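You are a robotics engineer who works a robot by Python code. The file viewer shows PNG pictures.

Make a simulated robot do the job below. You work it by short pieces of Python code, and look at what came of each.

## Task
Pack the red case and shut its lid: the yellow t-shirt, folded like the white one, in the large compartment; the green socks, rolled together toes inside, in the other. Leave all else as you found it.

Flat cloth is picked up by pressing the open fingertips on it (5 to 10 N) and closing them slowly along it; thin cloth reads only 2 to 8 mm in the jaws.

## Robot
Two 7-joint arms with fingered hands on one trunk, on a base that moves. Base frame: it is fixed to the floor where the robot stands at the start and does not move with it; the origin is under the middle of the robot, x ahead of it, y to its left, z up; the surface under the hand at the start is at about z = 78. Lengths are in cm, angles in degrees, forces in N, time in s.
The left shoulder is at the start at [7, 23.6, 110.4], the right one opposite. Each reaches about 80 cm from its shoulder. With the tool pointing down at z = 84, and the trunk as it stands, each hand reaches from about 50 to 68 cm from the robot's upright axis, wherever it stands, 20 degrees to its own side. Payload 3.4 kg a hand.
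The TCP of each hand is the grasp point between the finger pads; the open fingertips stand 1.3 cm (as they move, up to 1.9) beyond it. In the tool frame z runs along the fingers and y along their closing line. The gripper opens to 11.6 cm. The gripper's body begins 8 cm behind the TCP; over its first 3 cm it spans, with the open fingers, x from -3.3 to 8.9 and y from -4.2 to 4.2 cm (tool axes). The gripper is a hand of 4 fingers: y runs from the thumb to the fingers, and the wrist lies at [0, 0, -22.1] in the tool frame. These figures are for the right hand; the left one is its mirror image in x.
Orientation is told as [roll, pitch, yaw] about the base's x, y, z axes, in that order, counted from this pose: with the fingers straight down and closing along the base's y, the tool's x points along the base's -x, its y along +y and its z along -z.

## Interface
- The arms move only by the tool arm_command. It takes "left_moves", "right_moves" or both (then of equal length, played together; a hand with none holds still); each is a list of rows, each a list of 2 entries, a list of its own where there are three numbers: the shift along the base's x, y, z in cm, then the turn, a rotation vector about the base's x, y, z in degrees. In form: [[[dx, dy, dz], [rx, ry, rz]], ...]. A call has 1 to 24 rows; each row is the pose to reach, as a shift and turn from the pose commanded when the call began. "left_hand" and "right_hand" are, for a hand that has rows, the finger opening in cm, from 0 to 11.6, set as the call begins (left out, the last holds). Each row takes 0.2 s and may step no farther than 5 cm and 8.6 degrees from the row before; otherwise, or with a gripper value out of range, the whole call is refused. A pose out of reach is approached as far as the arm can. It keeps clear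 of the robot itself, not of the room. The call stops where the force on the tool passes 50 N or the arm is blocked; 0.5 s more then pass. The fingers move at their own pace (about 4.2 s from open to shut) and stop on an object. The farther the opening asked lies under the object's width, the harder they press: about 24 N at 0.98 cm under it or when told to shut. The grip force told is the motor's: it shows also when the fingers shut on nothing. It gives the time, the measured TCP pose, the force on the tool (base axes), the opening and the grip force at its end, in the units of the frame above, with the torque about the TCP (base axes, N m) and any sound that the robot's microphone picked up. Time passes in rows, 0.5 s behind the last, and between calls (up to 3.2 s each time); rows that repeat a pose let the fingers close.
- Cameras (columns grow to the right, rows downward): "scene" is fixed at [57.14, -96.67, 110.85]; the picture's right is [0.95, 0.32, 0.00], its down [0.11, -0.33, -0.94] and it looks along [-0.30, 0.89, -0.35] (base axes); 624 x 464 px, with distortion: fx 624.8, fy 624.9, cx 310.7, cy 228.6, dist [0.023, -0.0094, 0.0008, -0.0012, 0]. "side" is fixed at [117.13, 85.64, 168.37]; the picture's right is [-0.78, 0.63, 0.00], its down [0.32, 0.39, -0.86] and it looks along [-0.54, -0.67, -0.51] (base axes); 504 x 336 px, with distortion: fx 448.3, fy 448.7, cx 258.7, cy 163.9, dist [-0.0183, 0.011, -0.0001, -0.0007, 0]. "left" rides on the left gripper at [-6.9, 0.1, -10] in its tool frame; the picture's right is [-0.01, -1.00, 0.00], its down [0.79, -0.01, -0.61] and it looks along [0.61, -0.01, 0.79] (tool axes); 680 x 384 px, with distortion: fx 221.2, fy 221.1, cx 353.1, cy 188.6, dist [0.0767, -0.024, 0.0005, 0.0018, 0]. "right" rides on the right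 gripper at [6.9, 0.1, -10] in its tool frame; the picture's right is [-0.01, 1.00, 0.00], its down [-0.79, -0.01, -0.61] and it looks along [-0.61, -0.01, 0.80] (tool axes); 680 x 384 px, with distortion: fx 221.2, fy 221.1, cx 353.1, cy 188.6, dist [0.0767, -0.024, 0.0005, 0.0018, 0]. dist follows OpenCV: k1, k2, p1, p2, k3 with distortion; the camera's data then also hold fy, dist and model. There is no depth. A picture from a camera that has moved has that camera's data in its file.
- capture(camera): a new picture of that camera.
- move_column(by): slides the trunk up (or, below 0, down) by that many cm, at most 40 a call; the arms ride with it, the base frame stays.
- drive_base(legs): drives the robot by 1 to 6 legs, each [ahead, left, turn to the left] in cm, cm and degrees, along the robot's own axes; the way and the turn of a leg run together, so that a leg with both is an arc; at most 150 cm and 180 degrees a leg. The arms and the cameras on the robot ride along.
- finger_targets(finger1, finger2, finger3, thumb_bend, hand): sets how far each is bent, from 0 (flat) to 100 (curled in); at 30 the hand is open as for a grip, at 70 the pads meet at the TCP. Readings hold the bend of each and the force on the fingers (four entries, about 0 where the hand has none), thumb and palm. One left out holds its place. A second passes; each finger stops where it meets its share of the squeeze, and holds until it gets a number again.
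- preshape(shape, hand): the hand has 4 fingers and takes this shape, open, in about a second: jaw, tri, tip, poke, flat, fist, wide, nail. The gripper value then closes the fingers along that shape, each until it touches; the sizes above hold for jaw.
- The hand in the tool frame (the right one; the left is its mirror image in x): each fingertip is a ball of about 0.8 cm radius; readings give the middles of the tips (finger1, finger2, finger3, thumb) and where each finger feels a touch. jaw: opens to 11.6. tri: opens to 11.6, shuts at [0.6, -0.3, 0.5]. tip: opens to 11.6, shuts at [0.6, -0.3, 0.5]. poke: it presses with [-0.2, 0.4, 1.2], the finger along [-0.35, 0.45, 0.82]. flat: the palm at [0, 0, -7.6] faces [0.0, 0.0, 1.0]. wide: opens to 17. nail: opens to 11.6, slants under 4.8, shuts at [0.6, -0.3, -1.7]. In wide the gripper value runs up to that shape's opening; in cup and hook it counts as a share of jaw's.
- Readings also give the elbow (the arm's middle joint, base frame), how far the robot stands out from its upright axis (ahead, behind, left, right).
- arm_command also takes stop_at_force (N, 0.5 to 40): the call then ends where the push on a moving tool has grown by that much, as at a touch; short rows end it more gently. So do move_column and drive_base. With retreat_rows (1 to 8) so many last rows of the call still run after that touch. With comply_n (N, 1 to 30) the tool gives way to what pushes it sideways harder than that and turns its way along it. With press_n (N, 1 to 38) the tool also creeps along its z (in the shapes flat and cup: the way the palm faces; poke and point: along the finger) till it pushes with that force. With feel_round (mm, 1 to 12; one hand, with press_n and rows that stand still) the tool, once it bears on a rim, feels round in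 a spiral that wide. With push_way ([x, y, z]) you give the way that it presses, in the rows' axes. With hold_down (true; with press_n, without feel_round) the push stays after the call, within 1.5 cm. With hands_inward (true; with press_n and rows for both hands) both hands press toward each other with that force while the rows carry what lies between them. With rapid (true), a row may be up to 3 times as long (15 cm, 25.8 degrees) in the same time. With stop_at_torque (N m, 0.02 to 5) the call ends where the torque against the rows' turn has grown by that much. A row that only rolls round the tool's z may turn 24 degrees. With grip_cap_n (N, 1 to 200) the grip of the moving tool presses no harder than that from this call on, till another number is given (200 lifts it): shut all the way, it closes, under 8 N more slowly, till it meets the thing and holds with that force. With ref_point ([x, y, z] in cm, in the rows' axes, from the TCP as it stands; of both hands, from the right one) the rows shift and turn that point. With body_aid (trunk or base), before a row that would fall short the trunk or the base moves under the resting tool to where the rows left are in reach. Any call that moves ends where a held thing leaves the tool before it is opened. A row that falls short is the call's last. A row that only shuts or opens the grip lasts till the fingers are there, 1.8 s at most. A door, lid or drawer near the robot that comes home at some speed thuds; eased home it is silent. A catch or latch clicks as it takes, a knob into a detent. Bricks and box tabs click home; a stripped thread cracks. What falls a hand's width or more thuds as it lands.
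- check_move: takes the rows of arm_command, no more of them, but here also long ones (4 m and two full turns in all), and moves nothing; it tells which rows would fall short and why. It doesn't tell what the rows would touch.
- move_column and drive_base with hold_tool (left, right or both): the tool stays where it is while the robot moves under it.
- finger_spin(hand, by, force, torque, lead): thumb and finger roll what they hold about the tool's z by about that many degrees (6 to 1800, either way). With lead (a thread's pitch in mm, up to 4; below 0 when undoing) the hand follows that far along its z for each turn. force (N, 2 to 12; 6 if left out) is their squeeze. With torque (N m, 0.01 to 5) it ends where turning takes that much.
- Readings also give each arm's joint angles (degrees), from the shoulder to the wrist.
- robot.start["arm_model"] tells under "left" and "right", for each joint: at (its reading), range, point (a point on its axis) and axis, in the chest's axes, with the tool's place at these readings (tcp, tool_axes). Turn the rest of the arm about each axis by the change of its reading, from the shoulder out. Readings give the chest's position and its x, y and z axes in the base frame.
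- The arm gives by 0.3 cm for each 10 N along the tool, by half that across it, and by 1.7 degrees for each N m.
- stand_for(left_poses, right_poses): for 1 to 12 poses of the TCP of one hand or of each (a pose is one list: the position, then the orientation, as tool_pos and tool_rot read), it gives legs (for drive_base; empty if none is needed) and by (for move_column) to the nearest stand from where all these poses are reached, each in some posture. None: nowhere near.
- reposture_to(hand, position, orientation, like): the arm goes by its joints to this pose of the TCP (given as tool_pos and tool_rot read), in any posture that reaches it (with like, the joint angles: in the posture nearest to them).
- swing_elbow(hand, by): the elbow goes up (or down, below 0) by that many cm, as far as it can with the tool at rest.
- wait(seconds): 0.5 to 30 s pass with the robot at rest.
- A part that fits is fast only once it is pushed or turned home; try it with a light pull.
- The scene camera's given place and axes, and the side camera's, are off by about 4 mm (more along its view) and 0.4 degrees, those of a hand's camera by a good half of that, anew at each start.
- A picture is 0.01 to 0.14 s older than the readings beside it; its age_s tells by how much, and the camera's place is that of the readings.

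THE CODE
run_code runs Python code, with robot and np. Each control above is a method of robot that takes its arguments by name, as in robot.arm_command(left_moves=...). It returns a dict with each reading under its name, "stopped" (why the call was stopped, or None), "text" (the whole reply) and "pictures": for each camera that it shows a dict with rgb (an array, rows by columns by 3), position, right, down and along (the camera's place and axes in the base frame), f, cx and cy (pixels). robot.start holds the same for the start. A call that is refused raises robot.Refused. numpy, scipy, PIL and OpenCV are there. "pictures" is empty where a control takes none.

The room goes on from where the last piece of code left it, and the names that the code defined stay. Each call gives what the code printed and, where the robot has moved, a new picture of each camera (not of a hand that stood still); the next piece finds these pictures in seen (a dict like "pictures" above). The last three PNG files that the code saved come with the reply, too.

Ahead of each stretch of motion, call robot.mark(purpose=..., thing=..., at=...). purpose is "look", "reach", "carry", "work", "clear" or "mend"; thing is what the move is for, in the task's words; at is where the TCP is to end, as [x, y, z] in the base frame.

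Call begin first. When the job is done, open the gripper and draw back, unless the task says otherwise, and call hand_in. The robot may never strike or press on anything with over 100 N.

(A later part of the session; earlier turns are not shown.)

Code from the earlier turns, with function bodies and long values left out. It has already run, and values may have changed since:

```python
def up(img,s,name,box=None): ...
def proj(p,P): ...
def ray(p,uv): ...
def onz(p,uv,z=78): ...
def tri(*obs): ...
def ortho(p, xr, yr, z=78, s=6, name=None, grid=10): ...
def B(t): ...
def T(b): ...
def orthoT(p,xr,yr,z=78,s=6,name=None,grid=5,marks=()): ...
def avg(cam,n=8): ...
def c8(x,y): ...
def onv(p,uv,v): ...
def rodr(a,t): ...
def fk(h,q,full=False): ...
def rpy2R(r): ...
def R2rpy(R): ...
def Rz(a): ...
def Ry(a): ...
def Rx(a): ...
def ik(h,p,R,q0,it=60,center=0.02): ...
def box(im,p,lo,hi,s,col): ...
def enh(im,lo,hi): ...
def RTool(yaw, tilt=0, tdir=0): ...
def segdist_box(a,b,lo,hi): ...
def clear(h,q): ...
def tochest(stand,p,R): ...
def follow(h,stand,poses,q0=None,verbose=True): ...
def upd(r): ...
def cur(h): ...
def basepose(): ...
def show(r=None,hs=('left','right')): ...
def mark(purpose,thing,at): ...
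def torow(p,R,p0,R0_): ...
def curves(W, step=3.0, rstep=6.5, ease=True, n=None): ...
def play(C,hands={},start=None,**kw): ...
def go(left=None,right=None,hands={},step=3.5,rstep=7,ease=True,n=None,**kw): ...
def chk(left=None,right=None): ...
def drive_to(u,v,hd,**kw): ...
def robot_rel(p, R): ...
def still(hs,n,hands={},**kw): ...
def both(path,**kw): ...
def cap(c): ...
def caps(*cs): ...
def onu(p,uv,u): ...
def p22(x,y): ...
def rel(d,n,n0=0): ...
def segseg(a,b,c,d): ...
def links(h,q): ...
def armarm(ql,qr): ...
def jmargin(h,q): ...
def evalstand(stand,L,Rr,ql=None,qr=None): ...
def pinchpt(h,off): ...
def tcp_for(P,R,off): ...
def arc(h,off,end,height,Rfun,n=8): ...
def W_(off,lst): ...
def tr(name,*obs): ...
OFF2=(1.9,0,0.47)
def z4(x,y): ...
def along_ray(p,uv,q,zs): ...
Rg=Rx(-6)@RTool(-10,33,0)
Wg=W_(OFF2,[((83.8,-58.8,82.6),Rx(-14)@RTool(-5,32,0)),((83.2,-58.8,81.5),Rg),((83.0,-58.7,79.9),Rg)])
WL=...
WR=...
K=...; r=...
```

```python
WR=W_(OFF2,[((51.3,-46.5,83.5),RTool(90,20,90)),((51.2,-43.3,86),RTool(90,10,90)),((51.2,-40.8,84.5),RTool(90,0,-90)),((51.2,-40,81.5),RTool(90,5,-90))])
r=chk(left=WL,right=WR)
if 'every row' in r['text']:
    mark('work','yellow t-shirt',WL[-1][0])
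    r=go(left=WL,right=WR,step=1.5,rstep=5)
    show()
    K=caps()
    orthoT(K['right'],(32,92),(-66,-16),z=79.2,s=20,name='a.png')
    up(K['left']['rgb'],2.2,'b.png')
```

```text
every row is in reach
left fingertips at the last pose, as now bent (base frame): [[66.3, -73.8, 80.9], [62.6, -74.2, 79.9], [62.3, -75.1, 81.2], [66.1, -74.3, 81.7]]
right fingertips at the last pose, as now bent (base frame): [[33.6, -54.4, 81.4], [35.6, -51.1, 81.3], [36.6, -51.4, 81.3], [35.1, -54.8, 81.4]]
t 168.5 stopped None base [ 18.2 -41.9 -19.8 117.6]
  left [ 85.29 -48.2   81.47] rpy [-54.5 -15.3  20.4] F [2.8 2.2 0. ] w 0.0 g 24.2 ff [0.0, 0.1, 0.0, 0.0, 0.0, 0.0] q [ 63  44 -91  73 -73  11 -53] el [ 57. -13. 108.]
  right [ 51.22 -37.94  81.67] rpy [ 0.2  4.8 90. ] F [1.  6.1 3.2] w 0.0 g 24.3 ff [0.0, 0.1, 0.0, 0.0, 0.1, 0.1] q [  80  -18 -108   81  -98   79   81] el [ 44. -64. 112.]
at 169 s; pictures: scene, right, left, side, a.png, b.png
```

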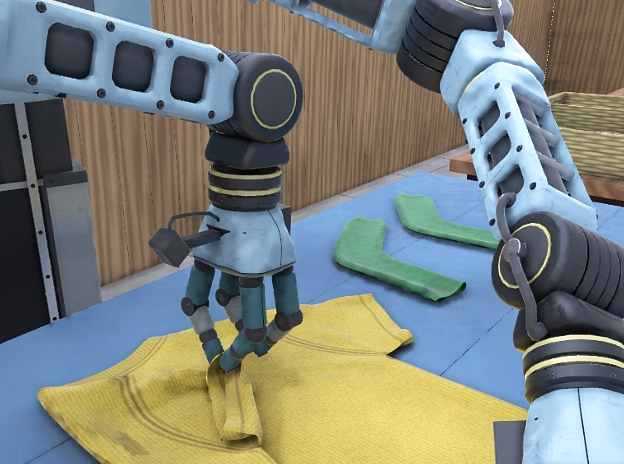

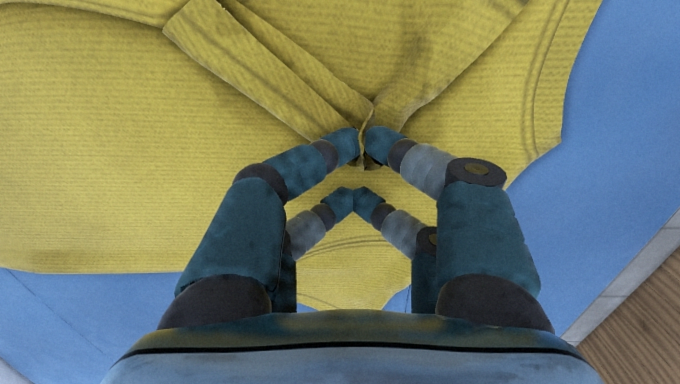

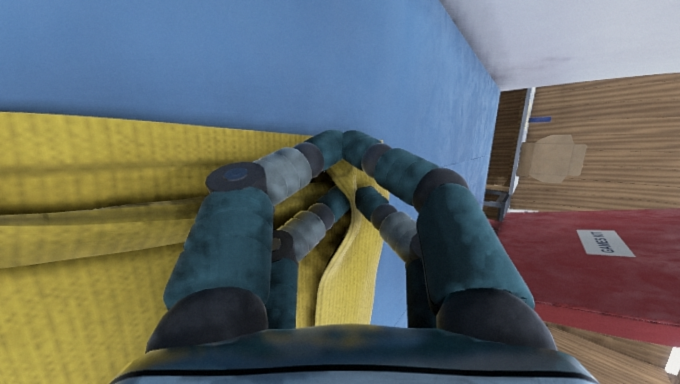

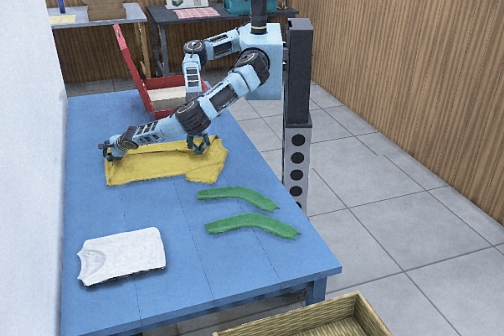

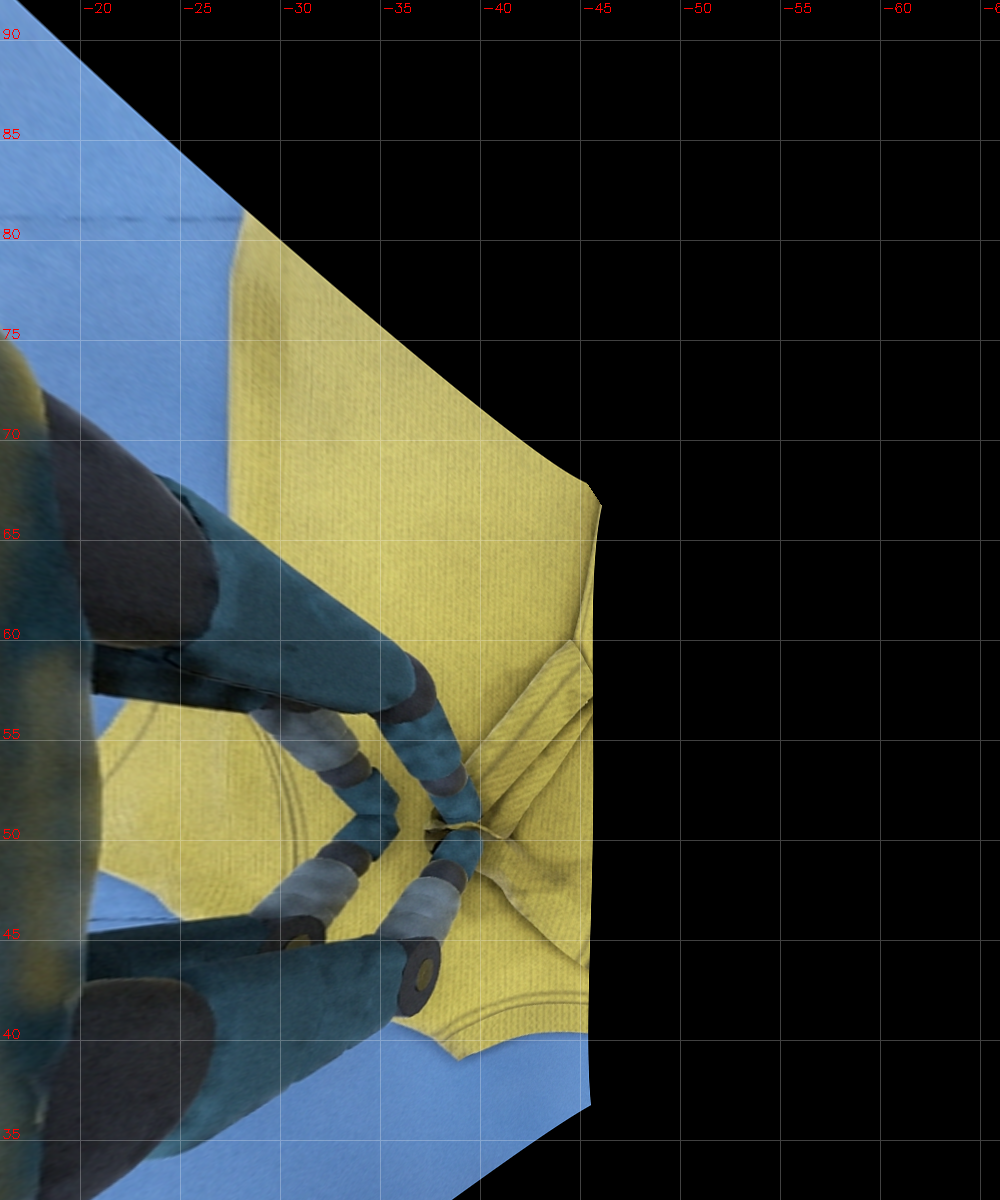

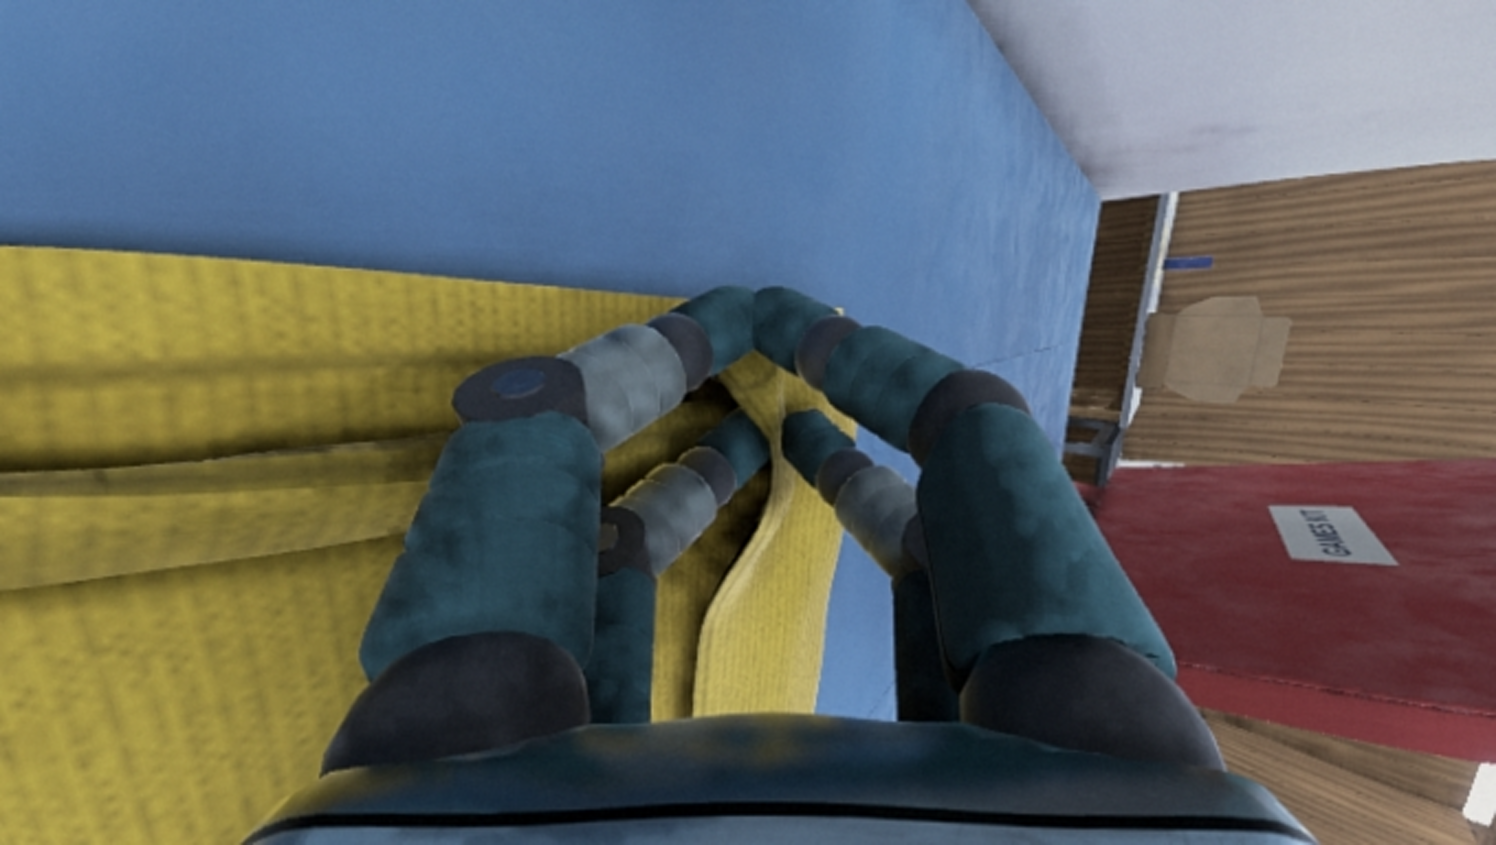

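```python
orthoT(K['scene'],(32,90),(-62,-10),z=79.0,s=20,name='a.png')
orthoT(K['side'],(30,95),(-70,-10),z=78.8,s=16,name='b.png')
```

```text
at 169 s; pictures: a.png, b.png
```

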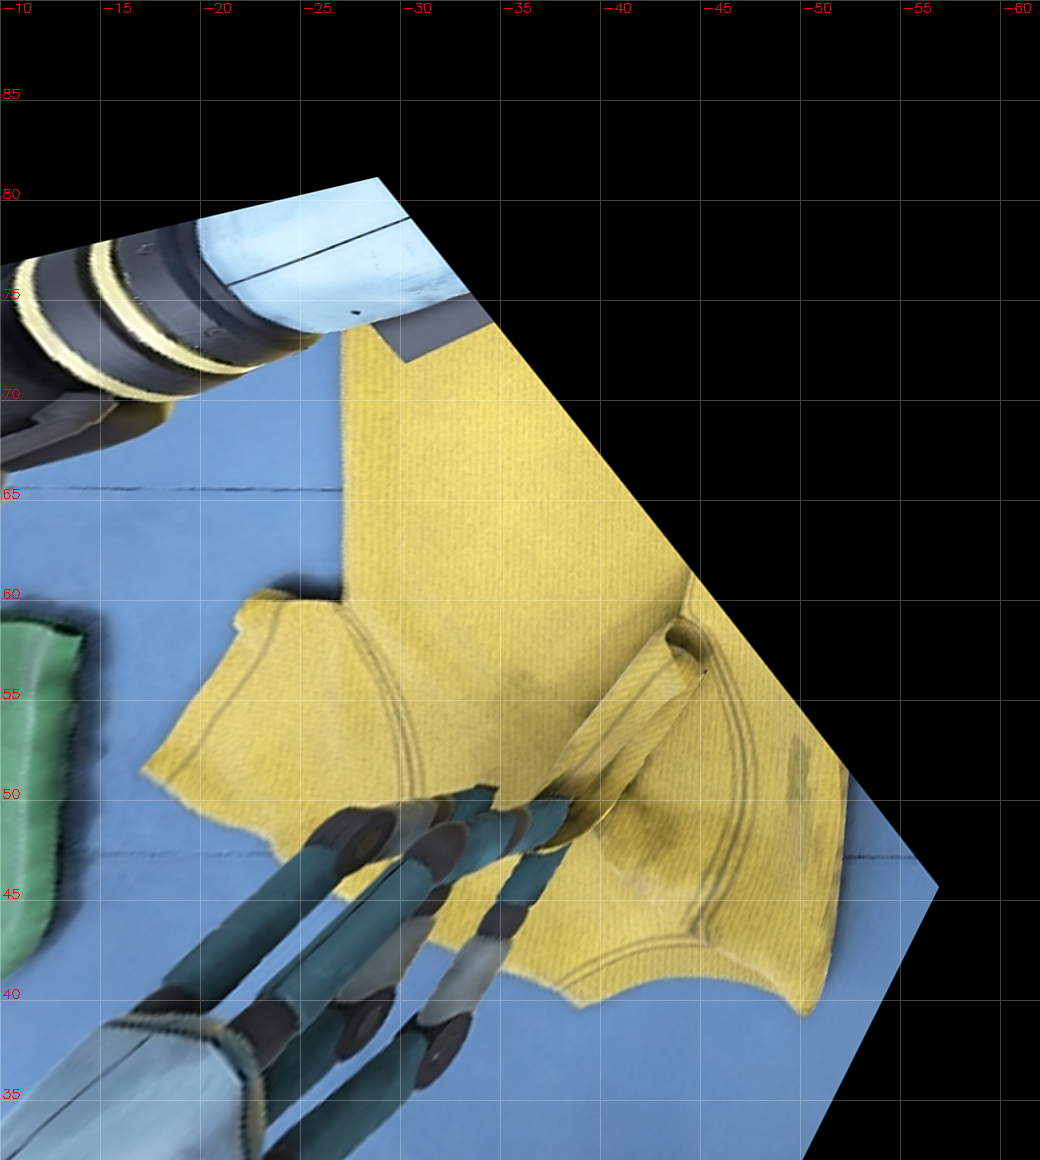

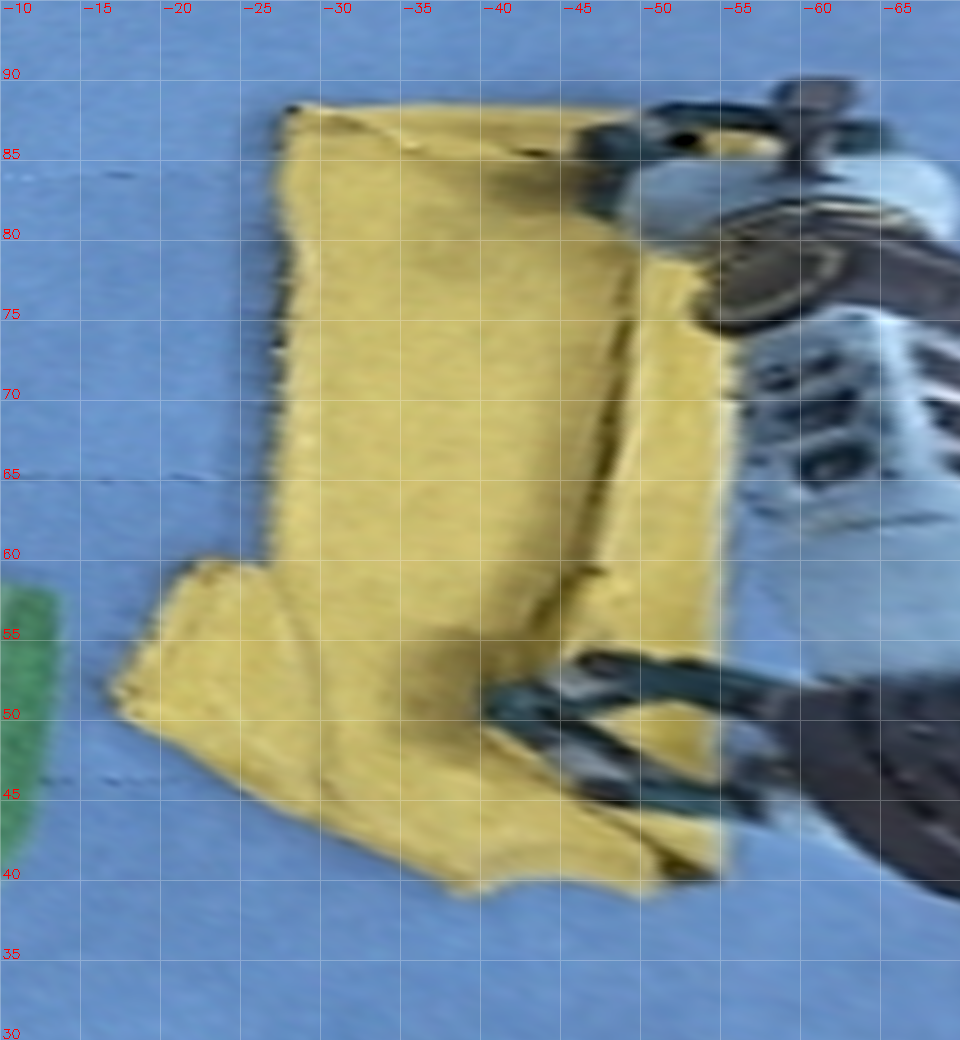

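```python
mark('mend','yellow t-shirt',(51,-42,81))
WR=W_(OFF2,[((51,-42.5,84),RTool(90,8,-90)),((50.8,-45.5,84.5),RTool(90,12,-90)),((50.8,-44.3,81.3),RTool(90,14,-90))])
r=go(right=WR,step=1.3)
show(hs=('right',))
K=caps()
orthoT(K['scene'],(32,70),(-62,-22),z=79.0,s=22,name='a.png')
orthoT(K['right'],(32,92),(-66,-16),z=79.2,s=20,name='b.png')
```

```text
t 171.8 stopped None base [ 18.2 -41.9 -19.8 117.6]
  right [ 50.8  -42.39  81.29] rpy [-0.1 14.1 90. ] F [0.8 6.2 2.8] w 0.0 g 23.8 ff [0.0, 0.1, 0.1, 0.0, 0.0, 0.1] q [  83  -17 -111   83  -97   84   83] el [ 44. -65. 113.]
at 172 s; pictures: scene, right, side, a.png, b.png
```

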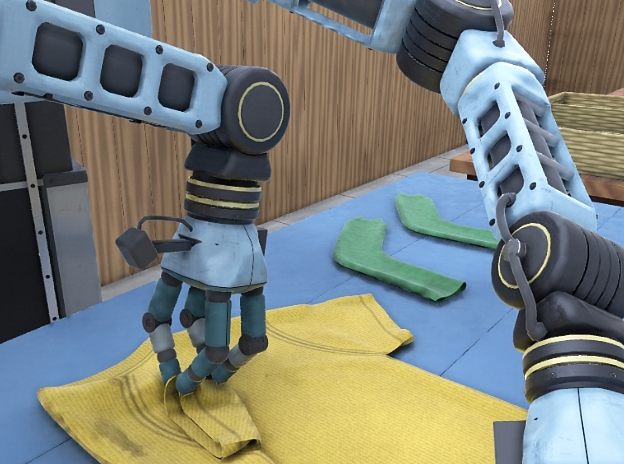

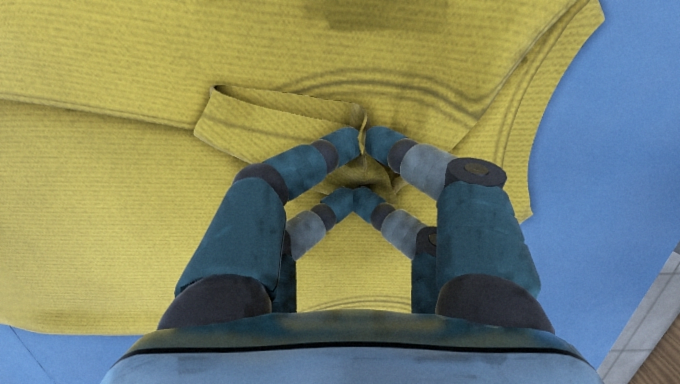

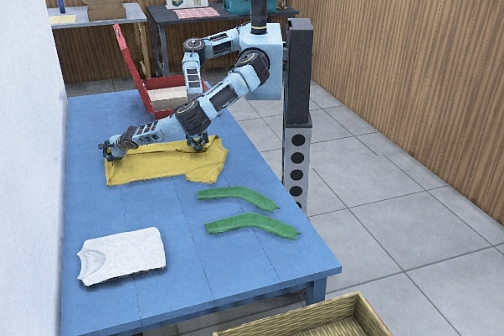

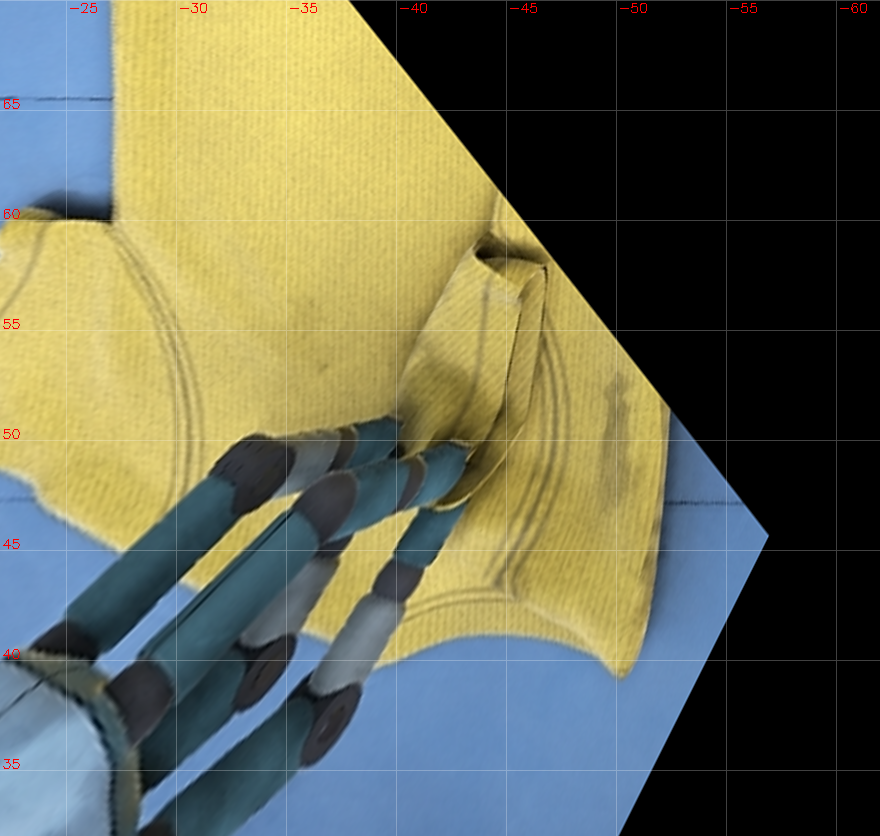

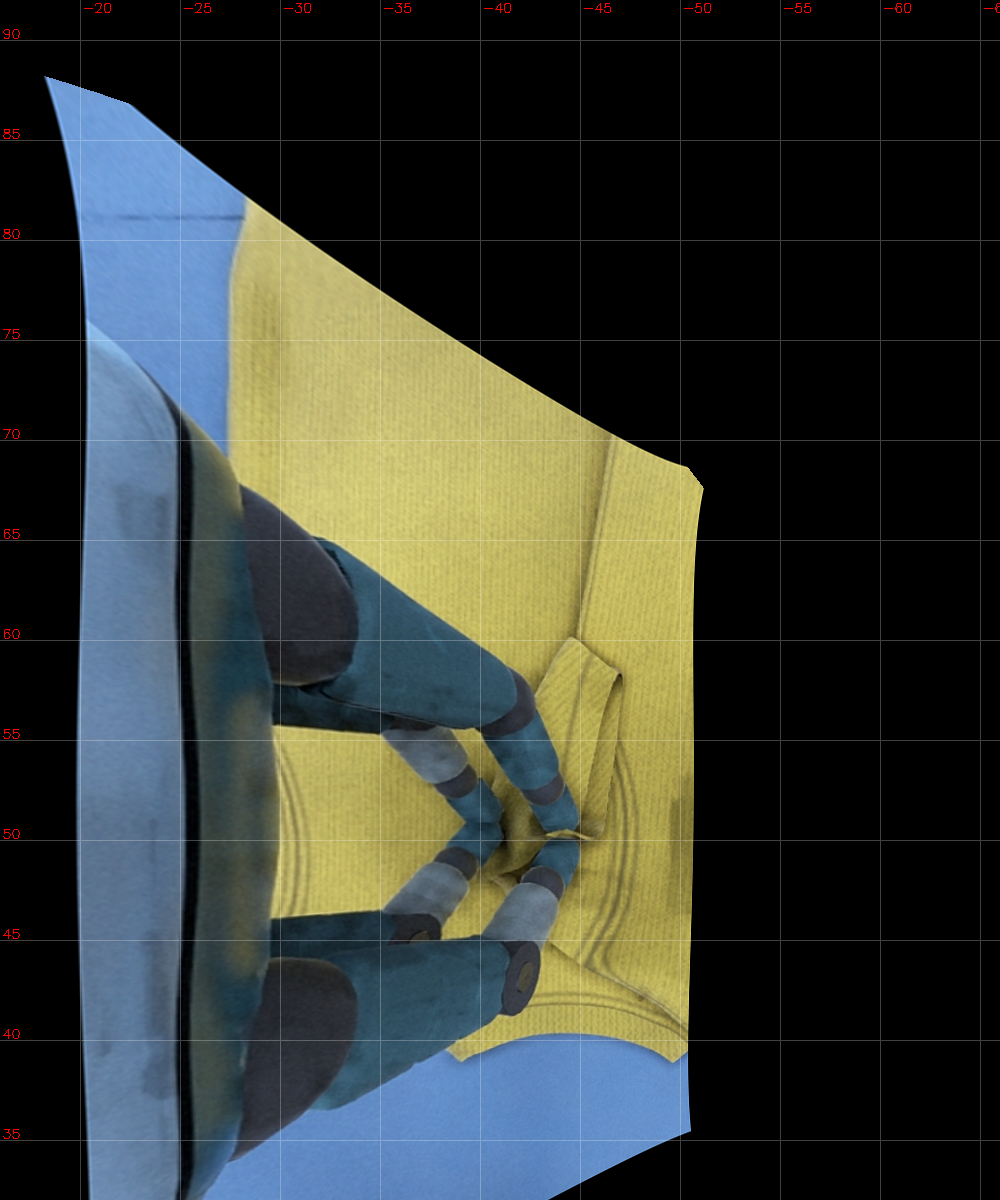

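```python
WR=W_(OFF2,[((50.8,-45,88),RTool(90,16,-90)),((50.6,-52,93.3),RTool(90,22,-90)),((50.6,-60,92),RTool(90,28,-90)),((50.6,-53.3,91.5),RTool(90,28,-90)),((50.8,-46.8,87.3),RTool(90,24,-90)),((50.8,-44.2,81.2),RTool(90,16,-90))])
r=chk(right=WR)
r=go(right=WR,step=2.0)
show(hs=('right',))
K=caps()
orthoT(K['scene'],(32,70),(-62,-22),z=79.0,s=22,name='a.png')
orthoT(K['side'],(30,95),(-70,-10),z=78.8,s=16,name='b.png')
```

```text
every row is in reach
right fingertips at the last pose, as now bent (base frame): [[31.8, -58.3, 81.3], [33.8, -55.1, 80.4], [34.7, -55.4, 80.4], [33.2, -58.7, 81.2]]
t 181.5 stopped None base [ 18.2 -41.9 -19.8 117.6]
  right [ 50.79 -42.28  81.09] rpy [ 0.  16.  89.9] F [0.6 6.1 3.1] w 0.0 g 23.7 ff [0.0, 0.0, 0.0, 0.0, 0.1, 0.1] q [  82  -19 -112   81  -97   86   83] el [ 44. -64. 113.]
at 182 s; pictures: scene, side, a.png, b.png
```

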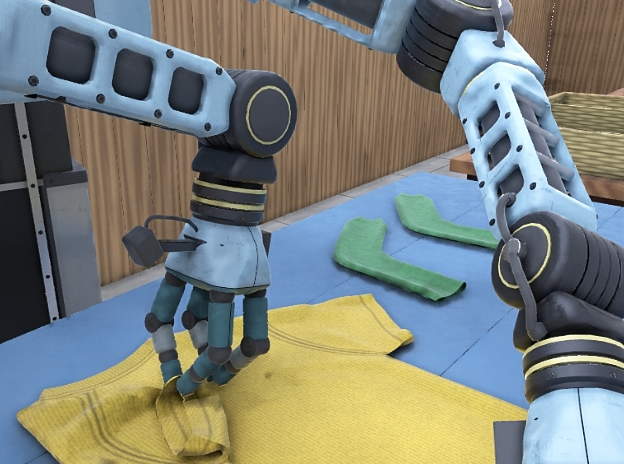

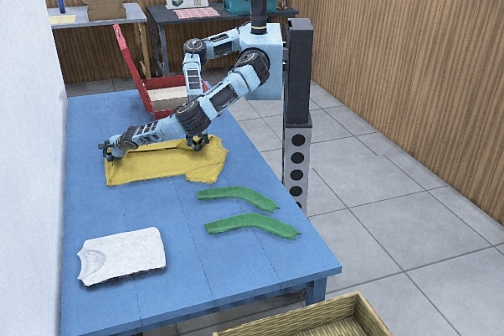

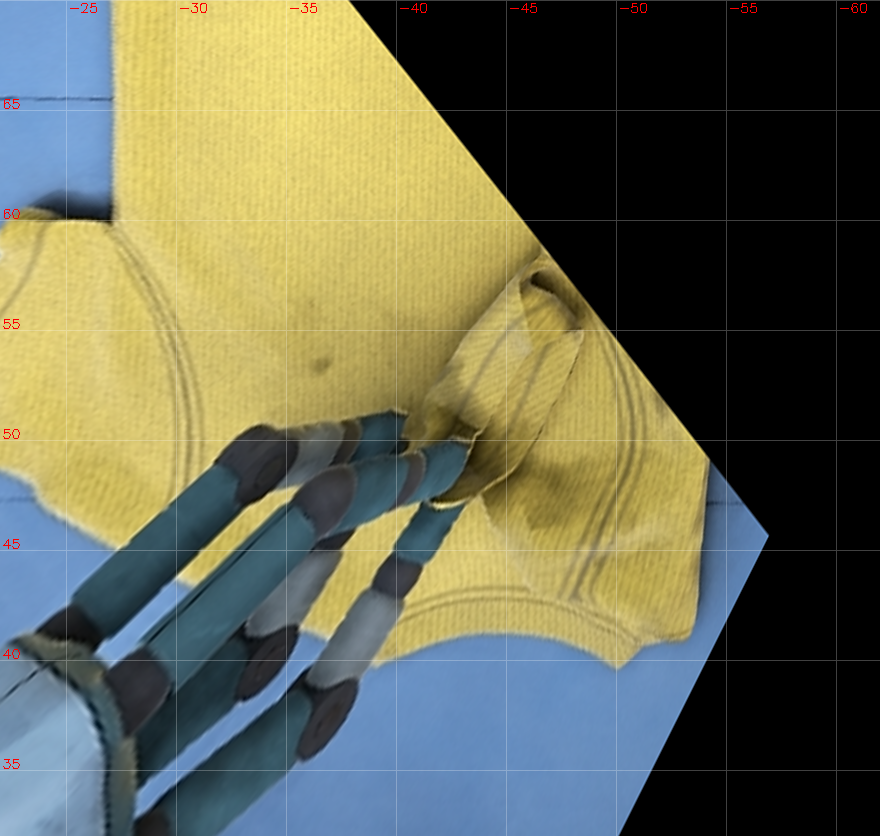

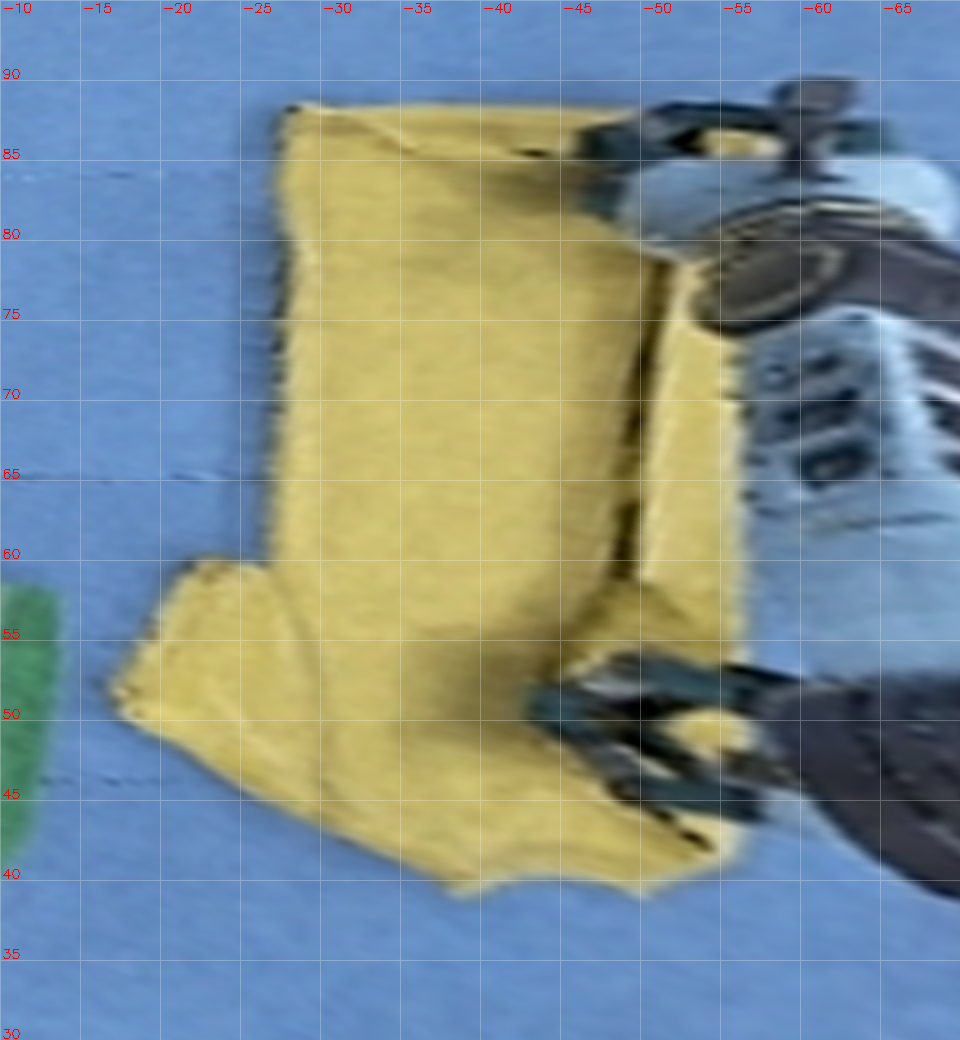

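```python
mark('clear','yellow t-shirt',(50,-48,91))
pr,Rr=cur('right');pl,Rl=cur('left')
r=go(left=[(pl,Rl)],right=[(pr+[0,0.3,-0.6],Rr)],hands={'left':1.5},n=3)
pr,Rr=cur('right')
r=go(left=[(pl+[-0.8,2.8,0.8],Rl)],right=[(pr,Rr)],hands={'right':2.5},n=4)
pl,Rl=cur('left')
r=go(left=[(pl+[-1.5,3,4],Rx(-40)@RTool(10,22,0)),((76,-36,91),RTool(40,10,0))],right=[(pr+[0,0,4],Rr),((50,-48,91),RTool(90,5,-90))],step=2.8)
show()
K=caps()
orthoT(K['right'],(32,92),(-66,-12),z=79.0,s=20,name='a.png')
orthoT(K['left'],(32,92),(-66,-12),z=79.0,s=20,name='b.png')
orthoT(K['scene'],(32,82),(-62,-10),z=78.6,s=20,name='c.png')
```

```text
t 187.6 stopped None base [ 18.2 -41.9 -19.8 117.5]
  left [ 76.09 -35.98  90.97] rpy [-6.4 -7.7 40.2] F [ 0.3 -0.3  0.7] w 1.62 g 0.1 ff [0.0, 0.0, 0.0, 0.0, 0.0, 0.0] q [ 106   49 -119   99  -92   68   19] el [ 57. -11. 122.]
  right [ 50.05 -48.    90.98] rpy [ 0.2  5.1 90.1] F [1.3 6.3 2.8] w 2.61 g 0.0 ff [0.1, 0.1, 0.0, 0.0, 0.0, 0.0] q [ 92   5 -99 107 -92  86  82] el [ 43. -75. 118.]
at 188 s; pictures: scene, right, left, side, a.png, b.png, c.png
```

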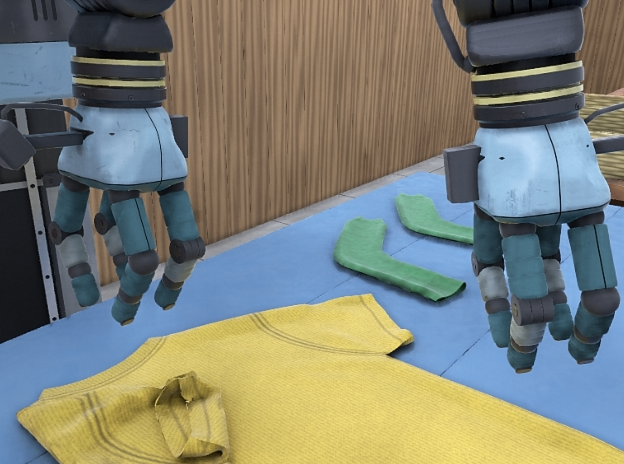

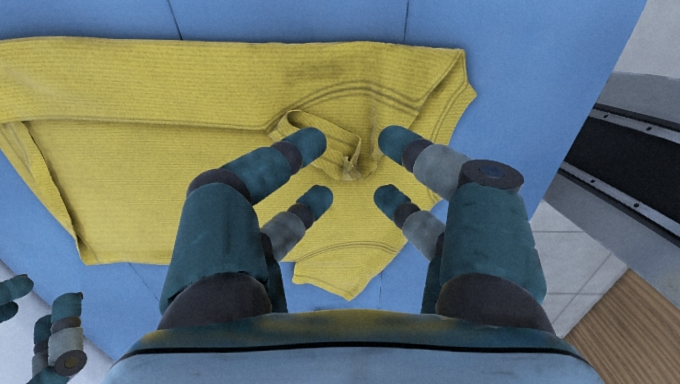

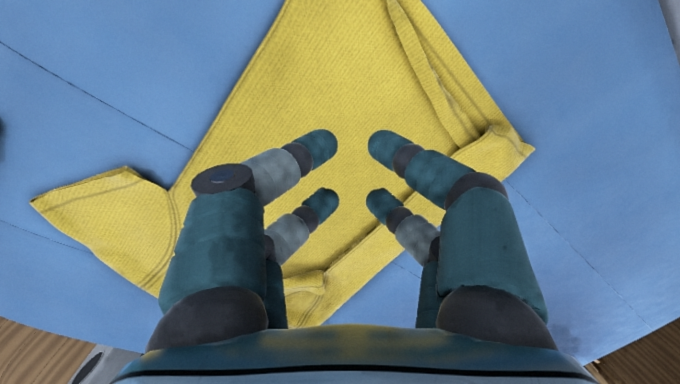

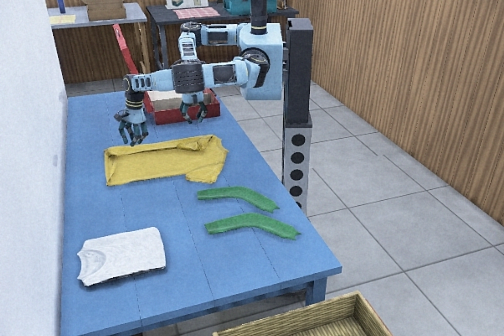

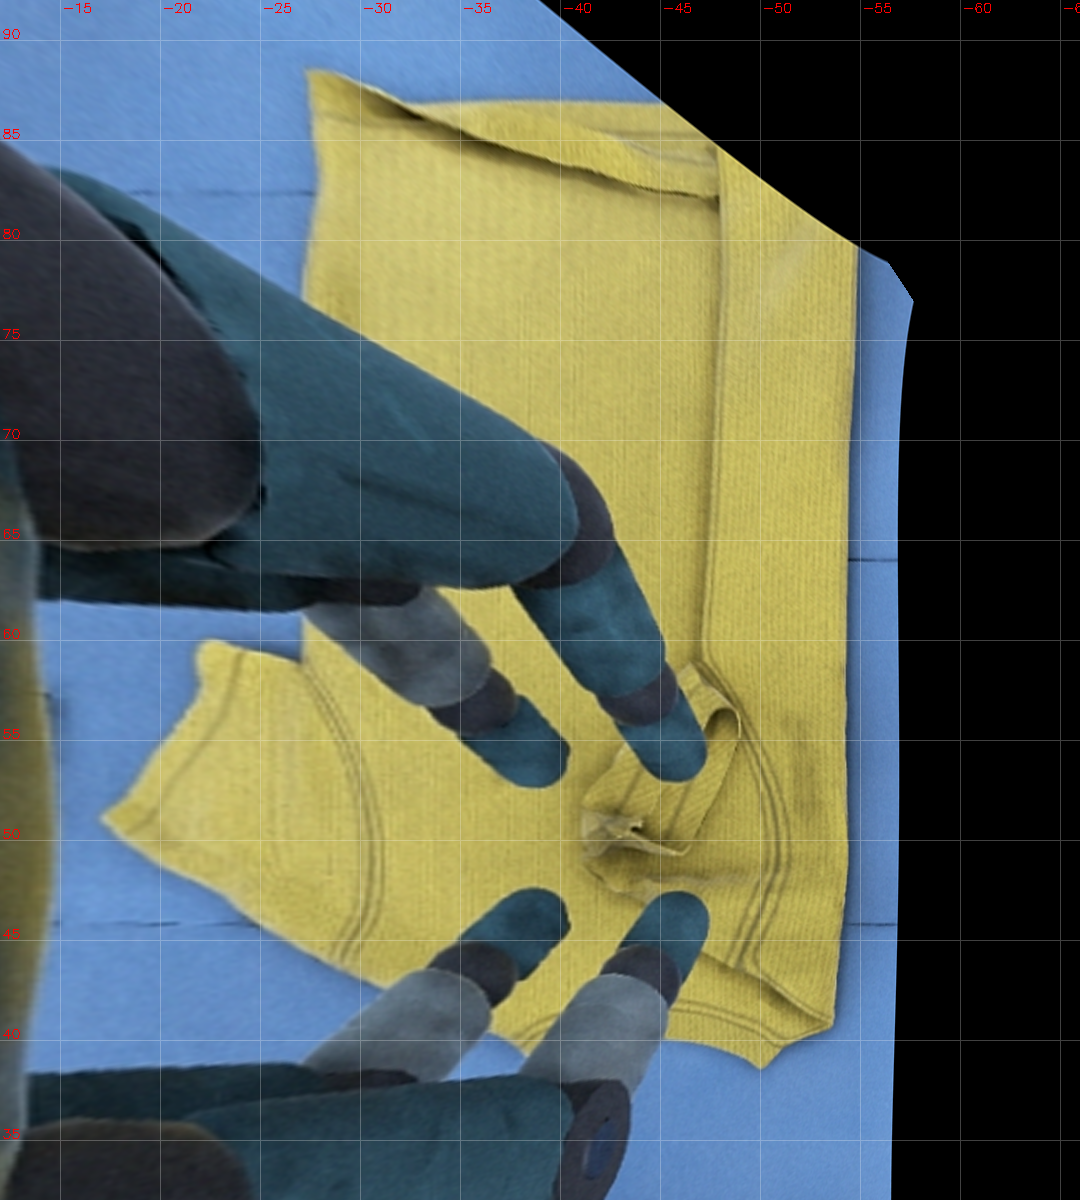

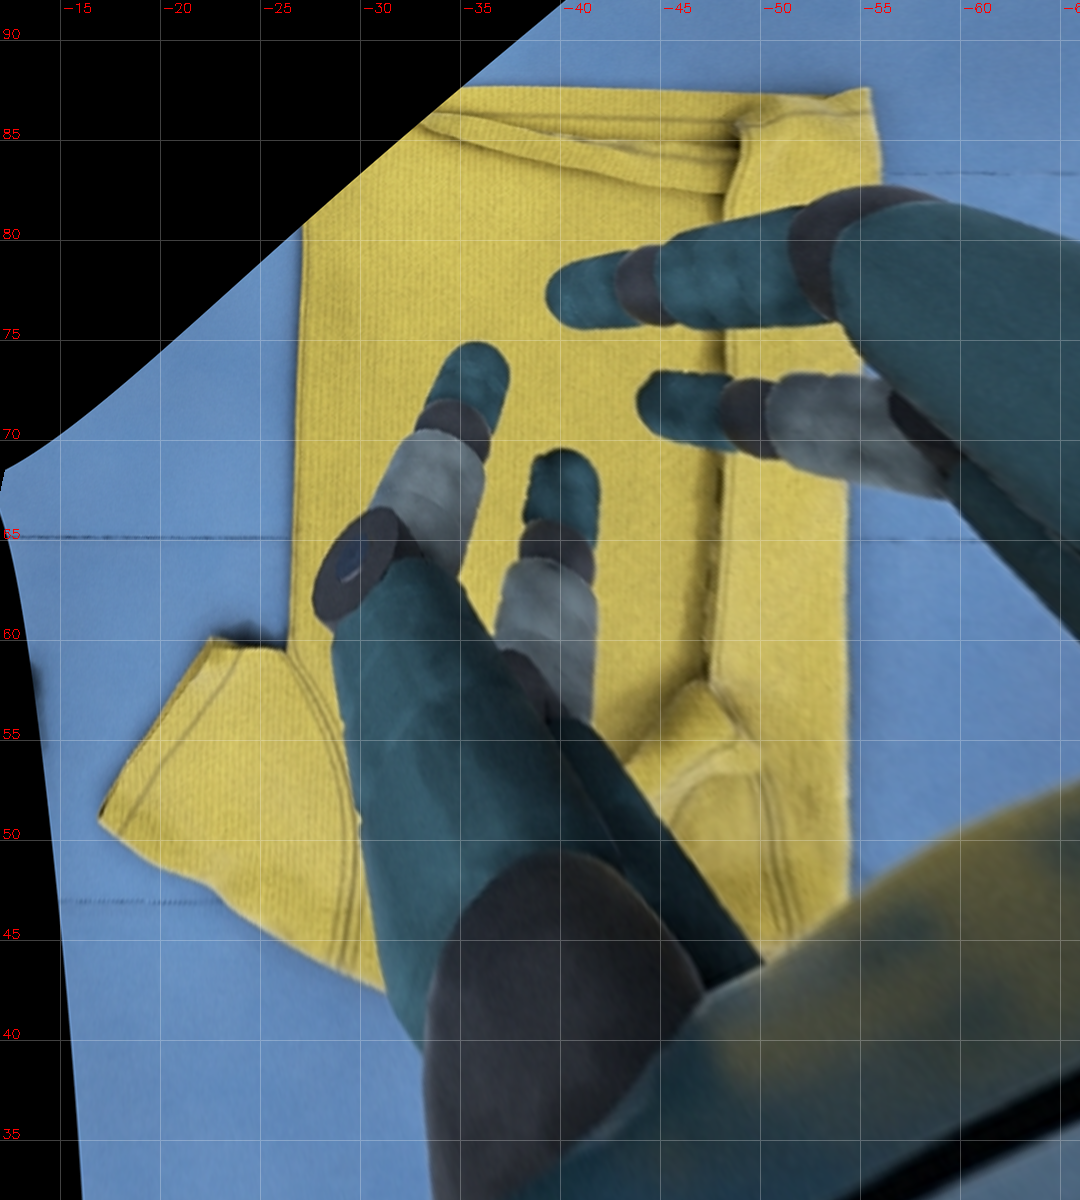

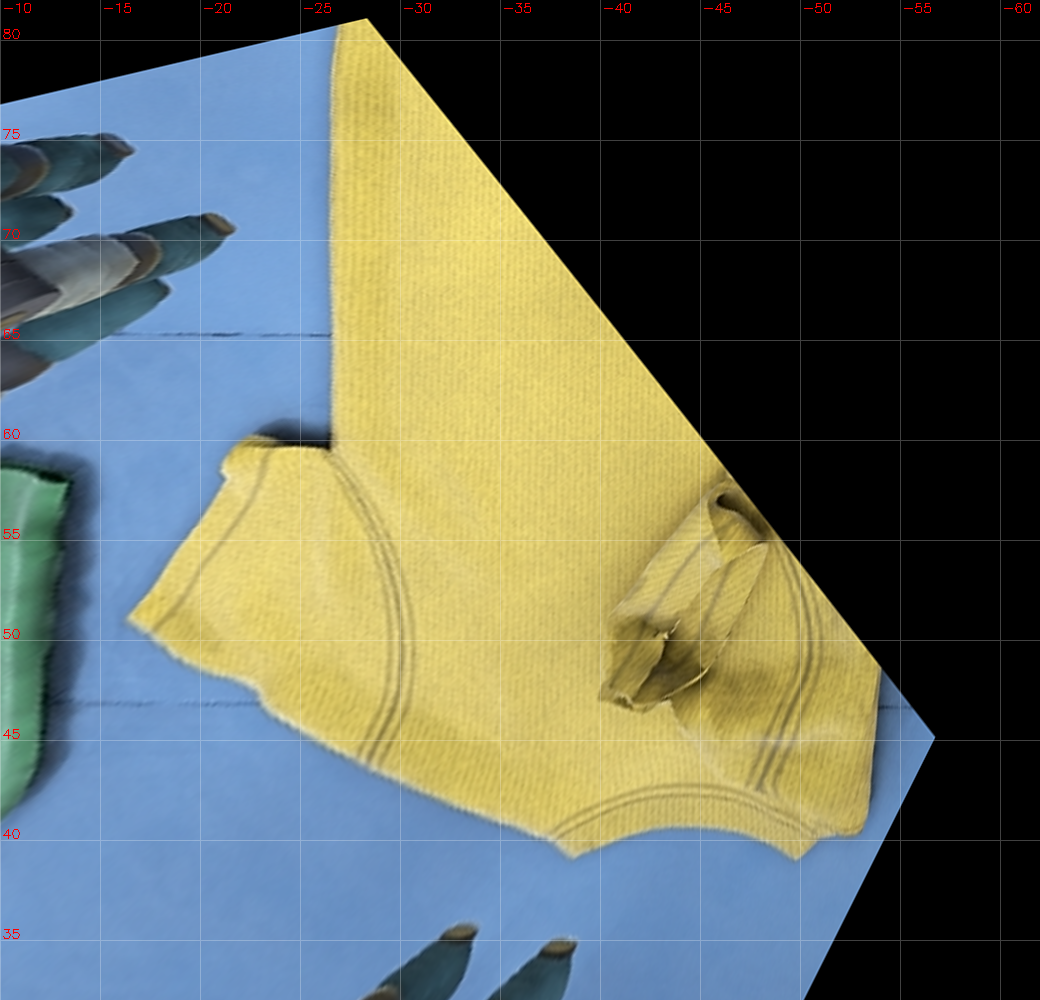

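```python
up(K['scene']['rgb'],8,'a.png',(90,350,260,464))
up(K['right']['rgb'],9,'b.png',(250,70,410,200))
up(K['scene']['rgb'],7,'c.png',(240,275,430,375))
tr('tip',(K['scene'],(191,372)),(K['right'],(350,165)))
tr('corner',(K['scene'],(183,453)),(K['right'],(287,114)))
```

```text
tip [ 50.5 -43.6  81.4] [0.57, 0.57]
corner [ 56.2 -48.8  80. ] [0.02, 0.02]
at 188 s; pictures: a.png, b.png, c.png
```

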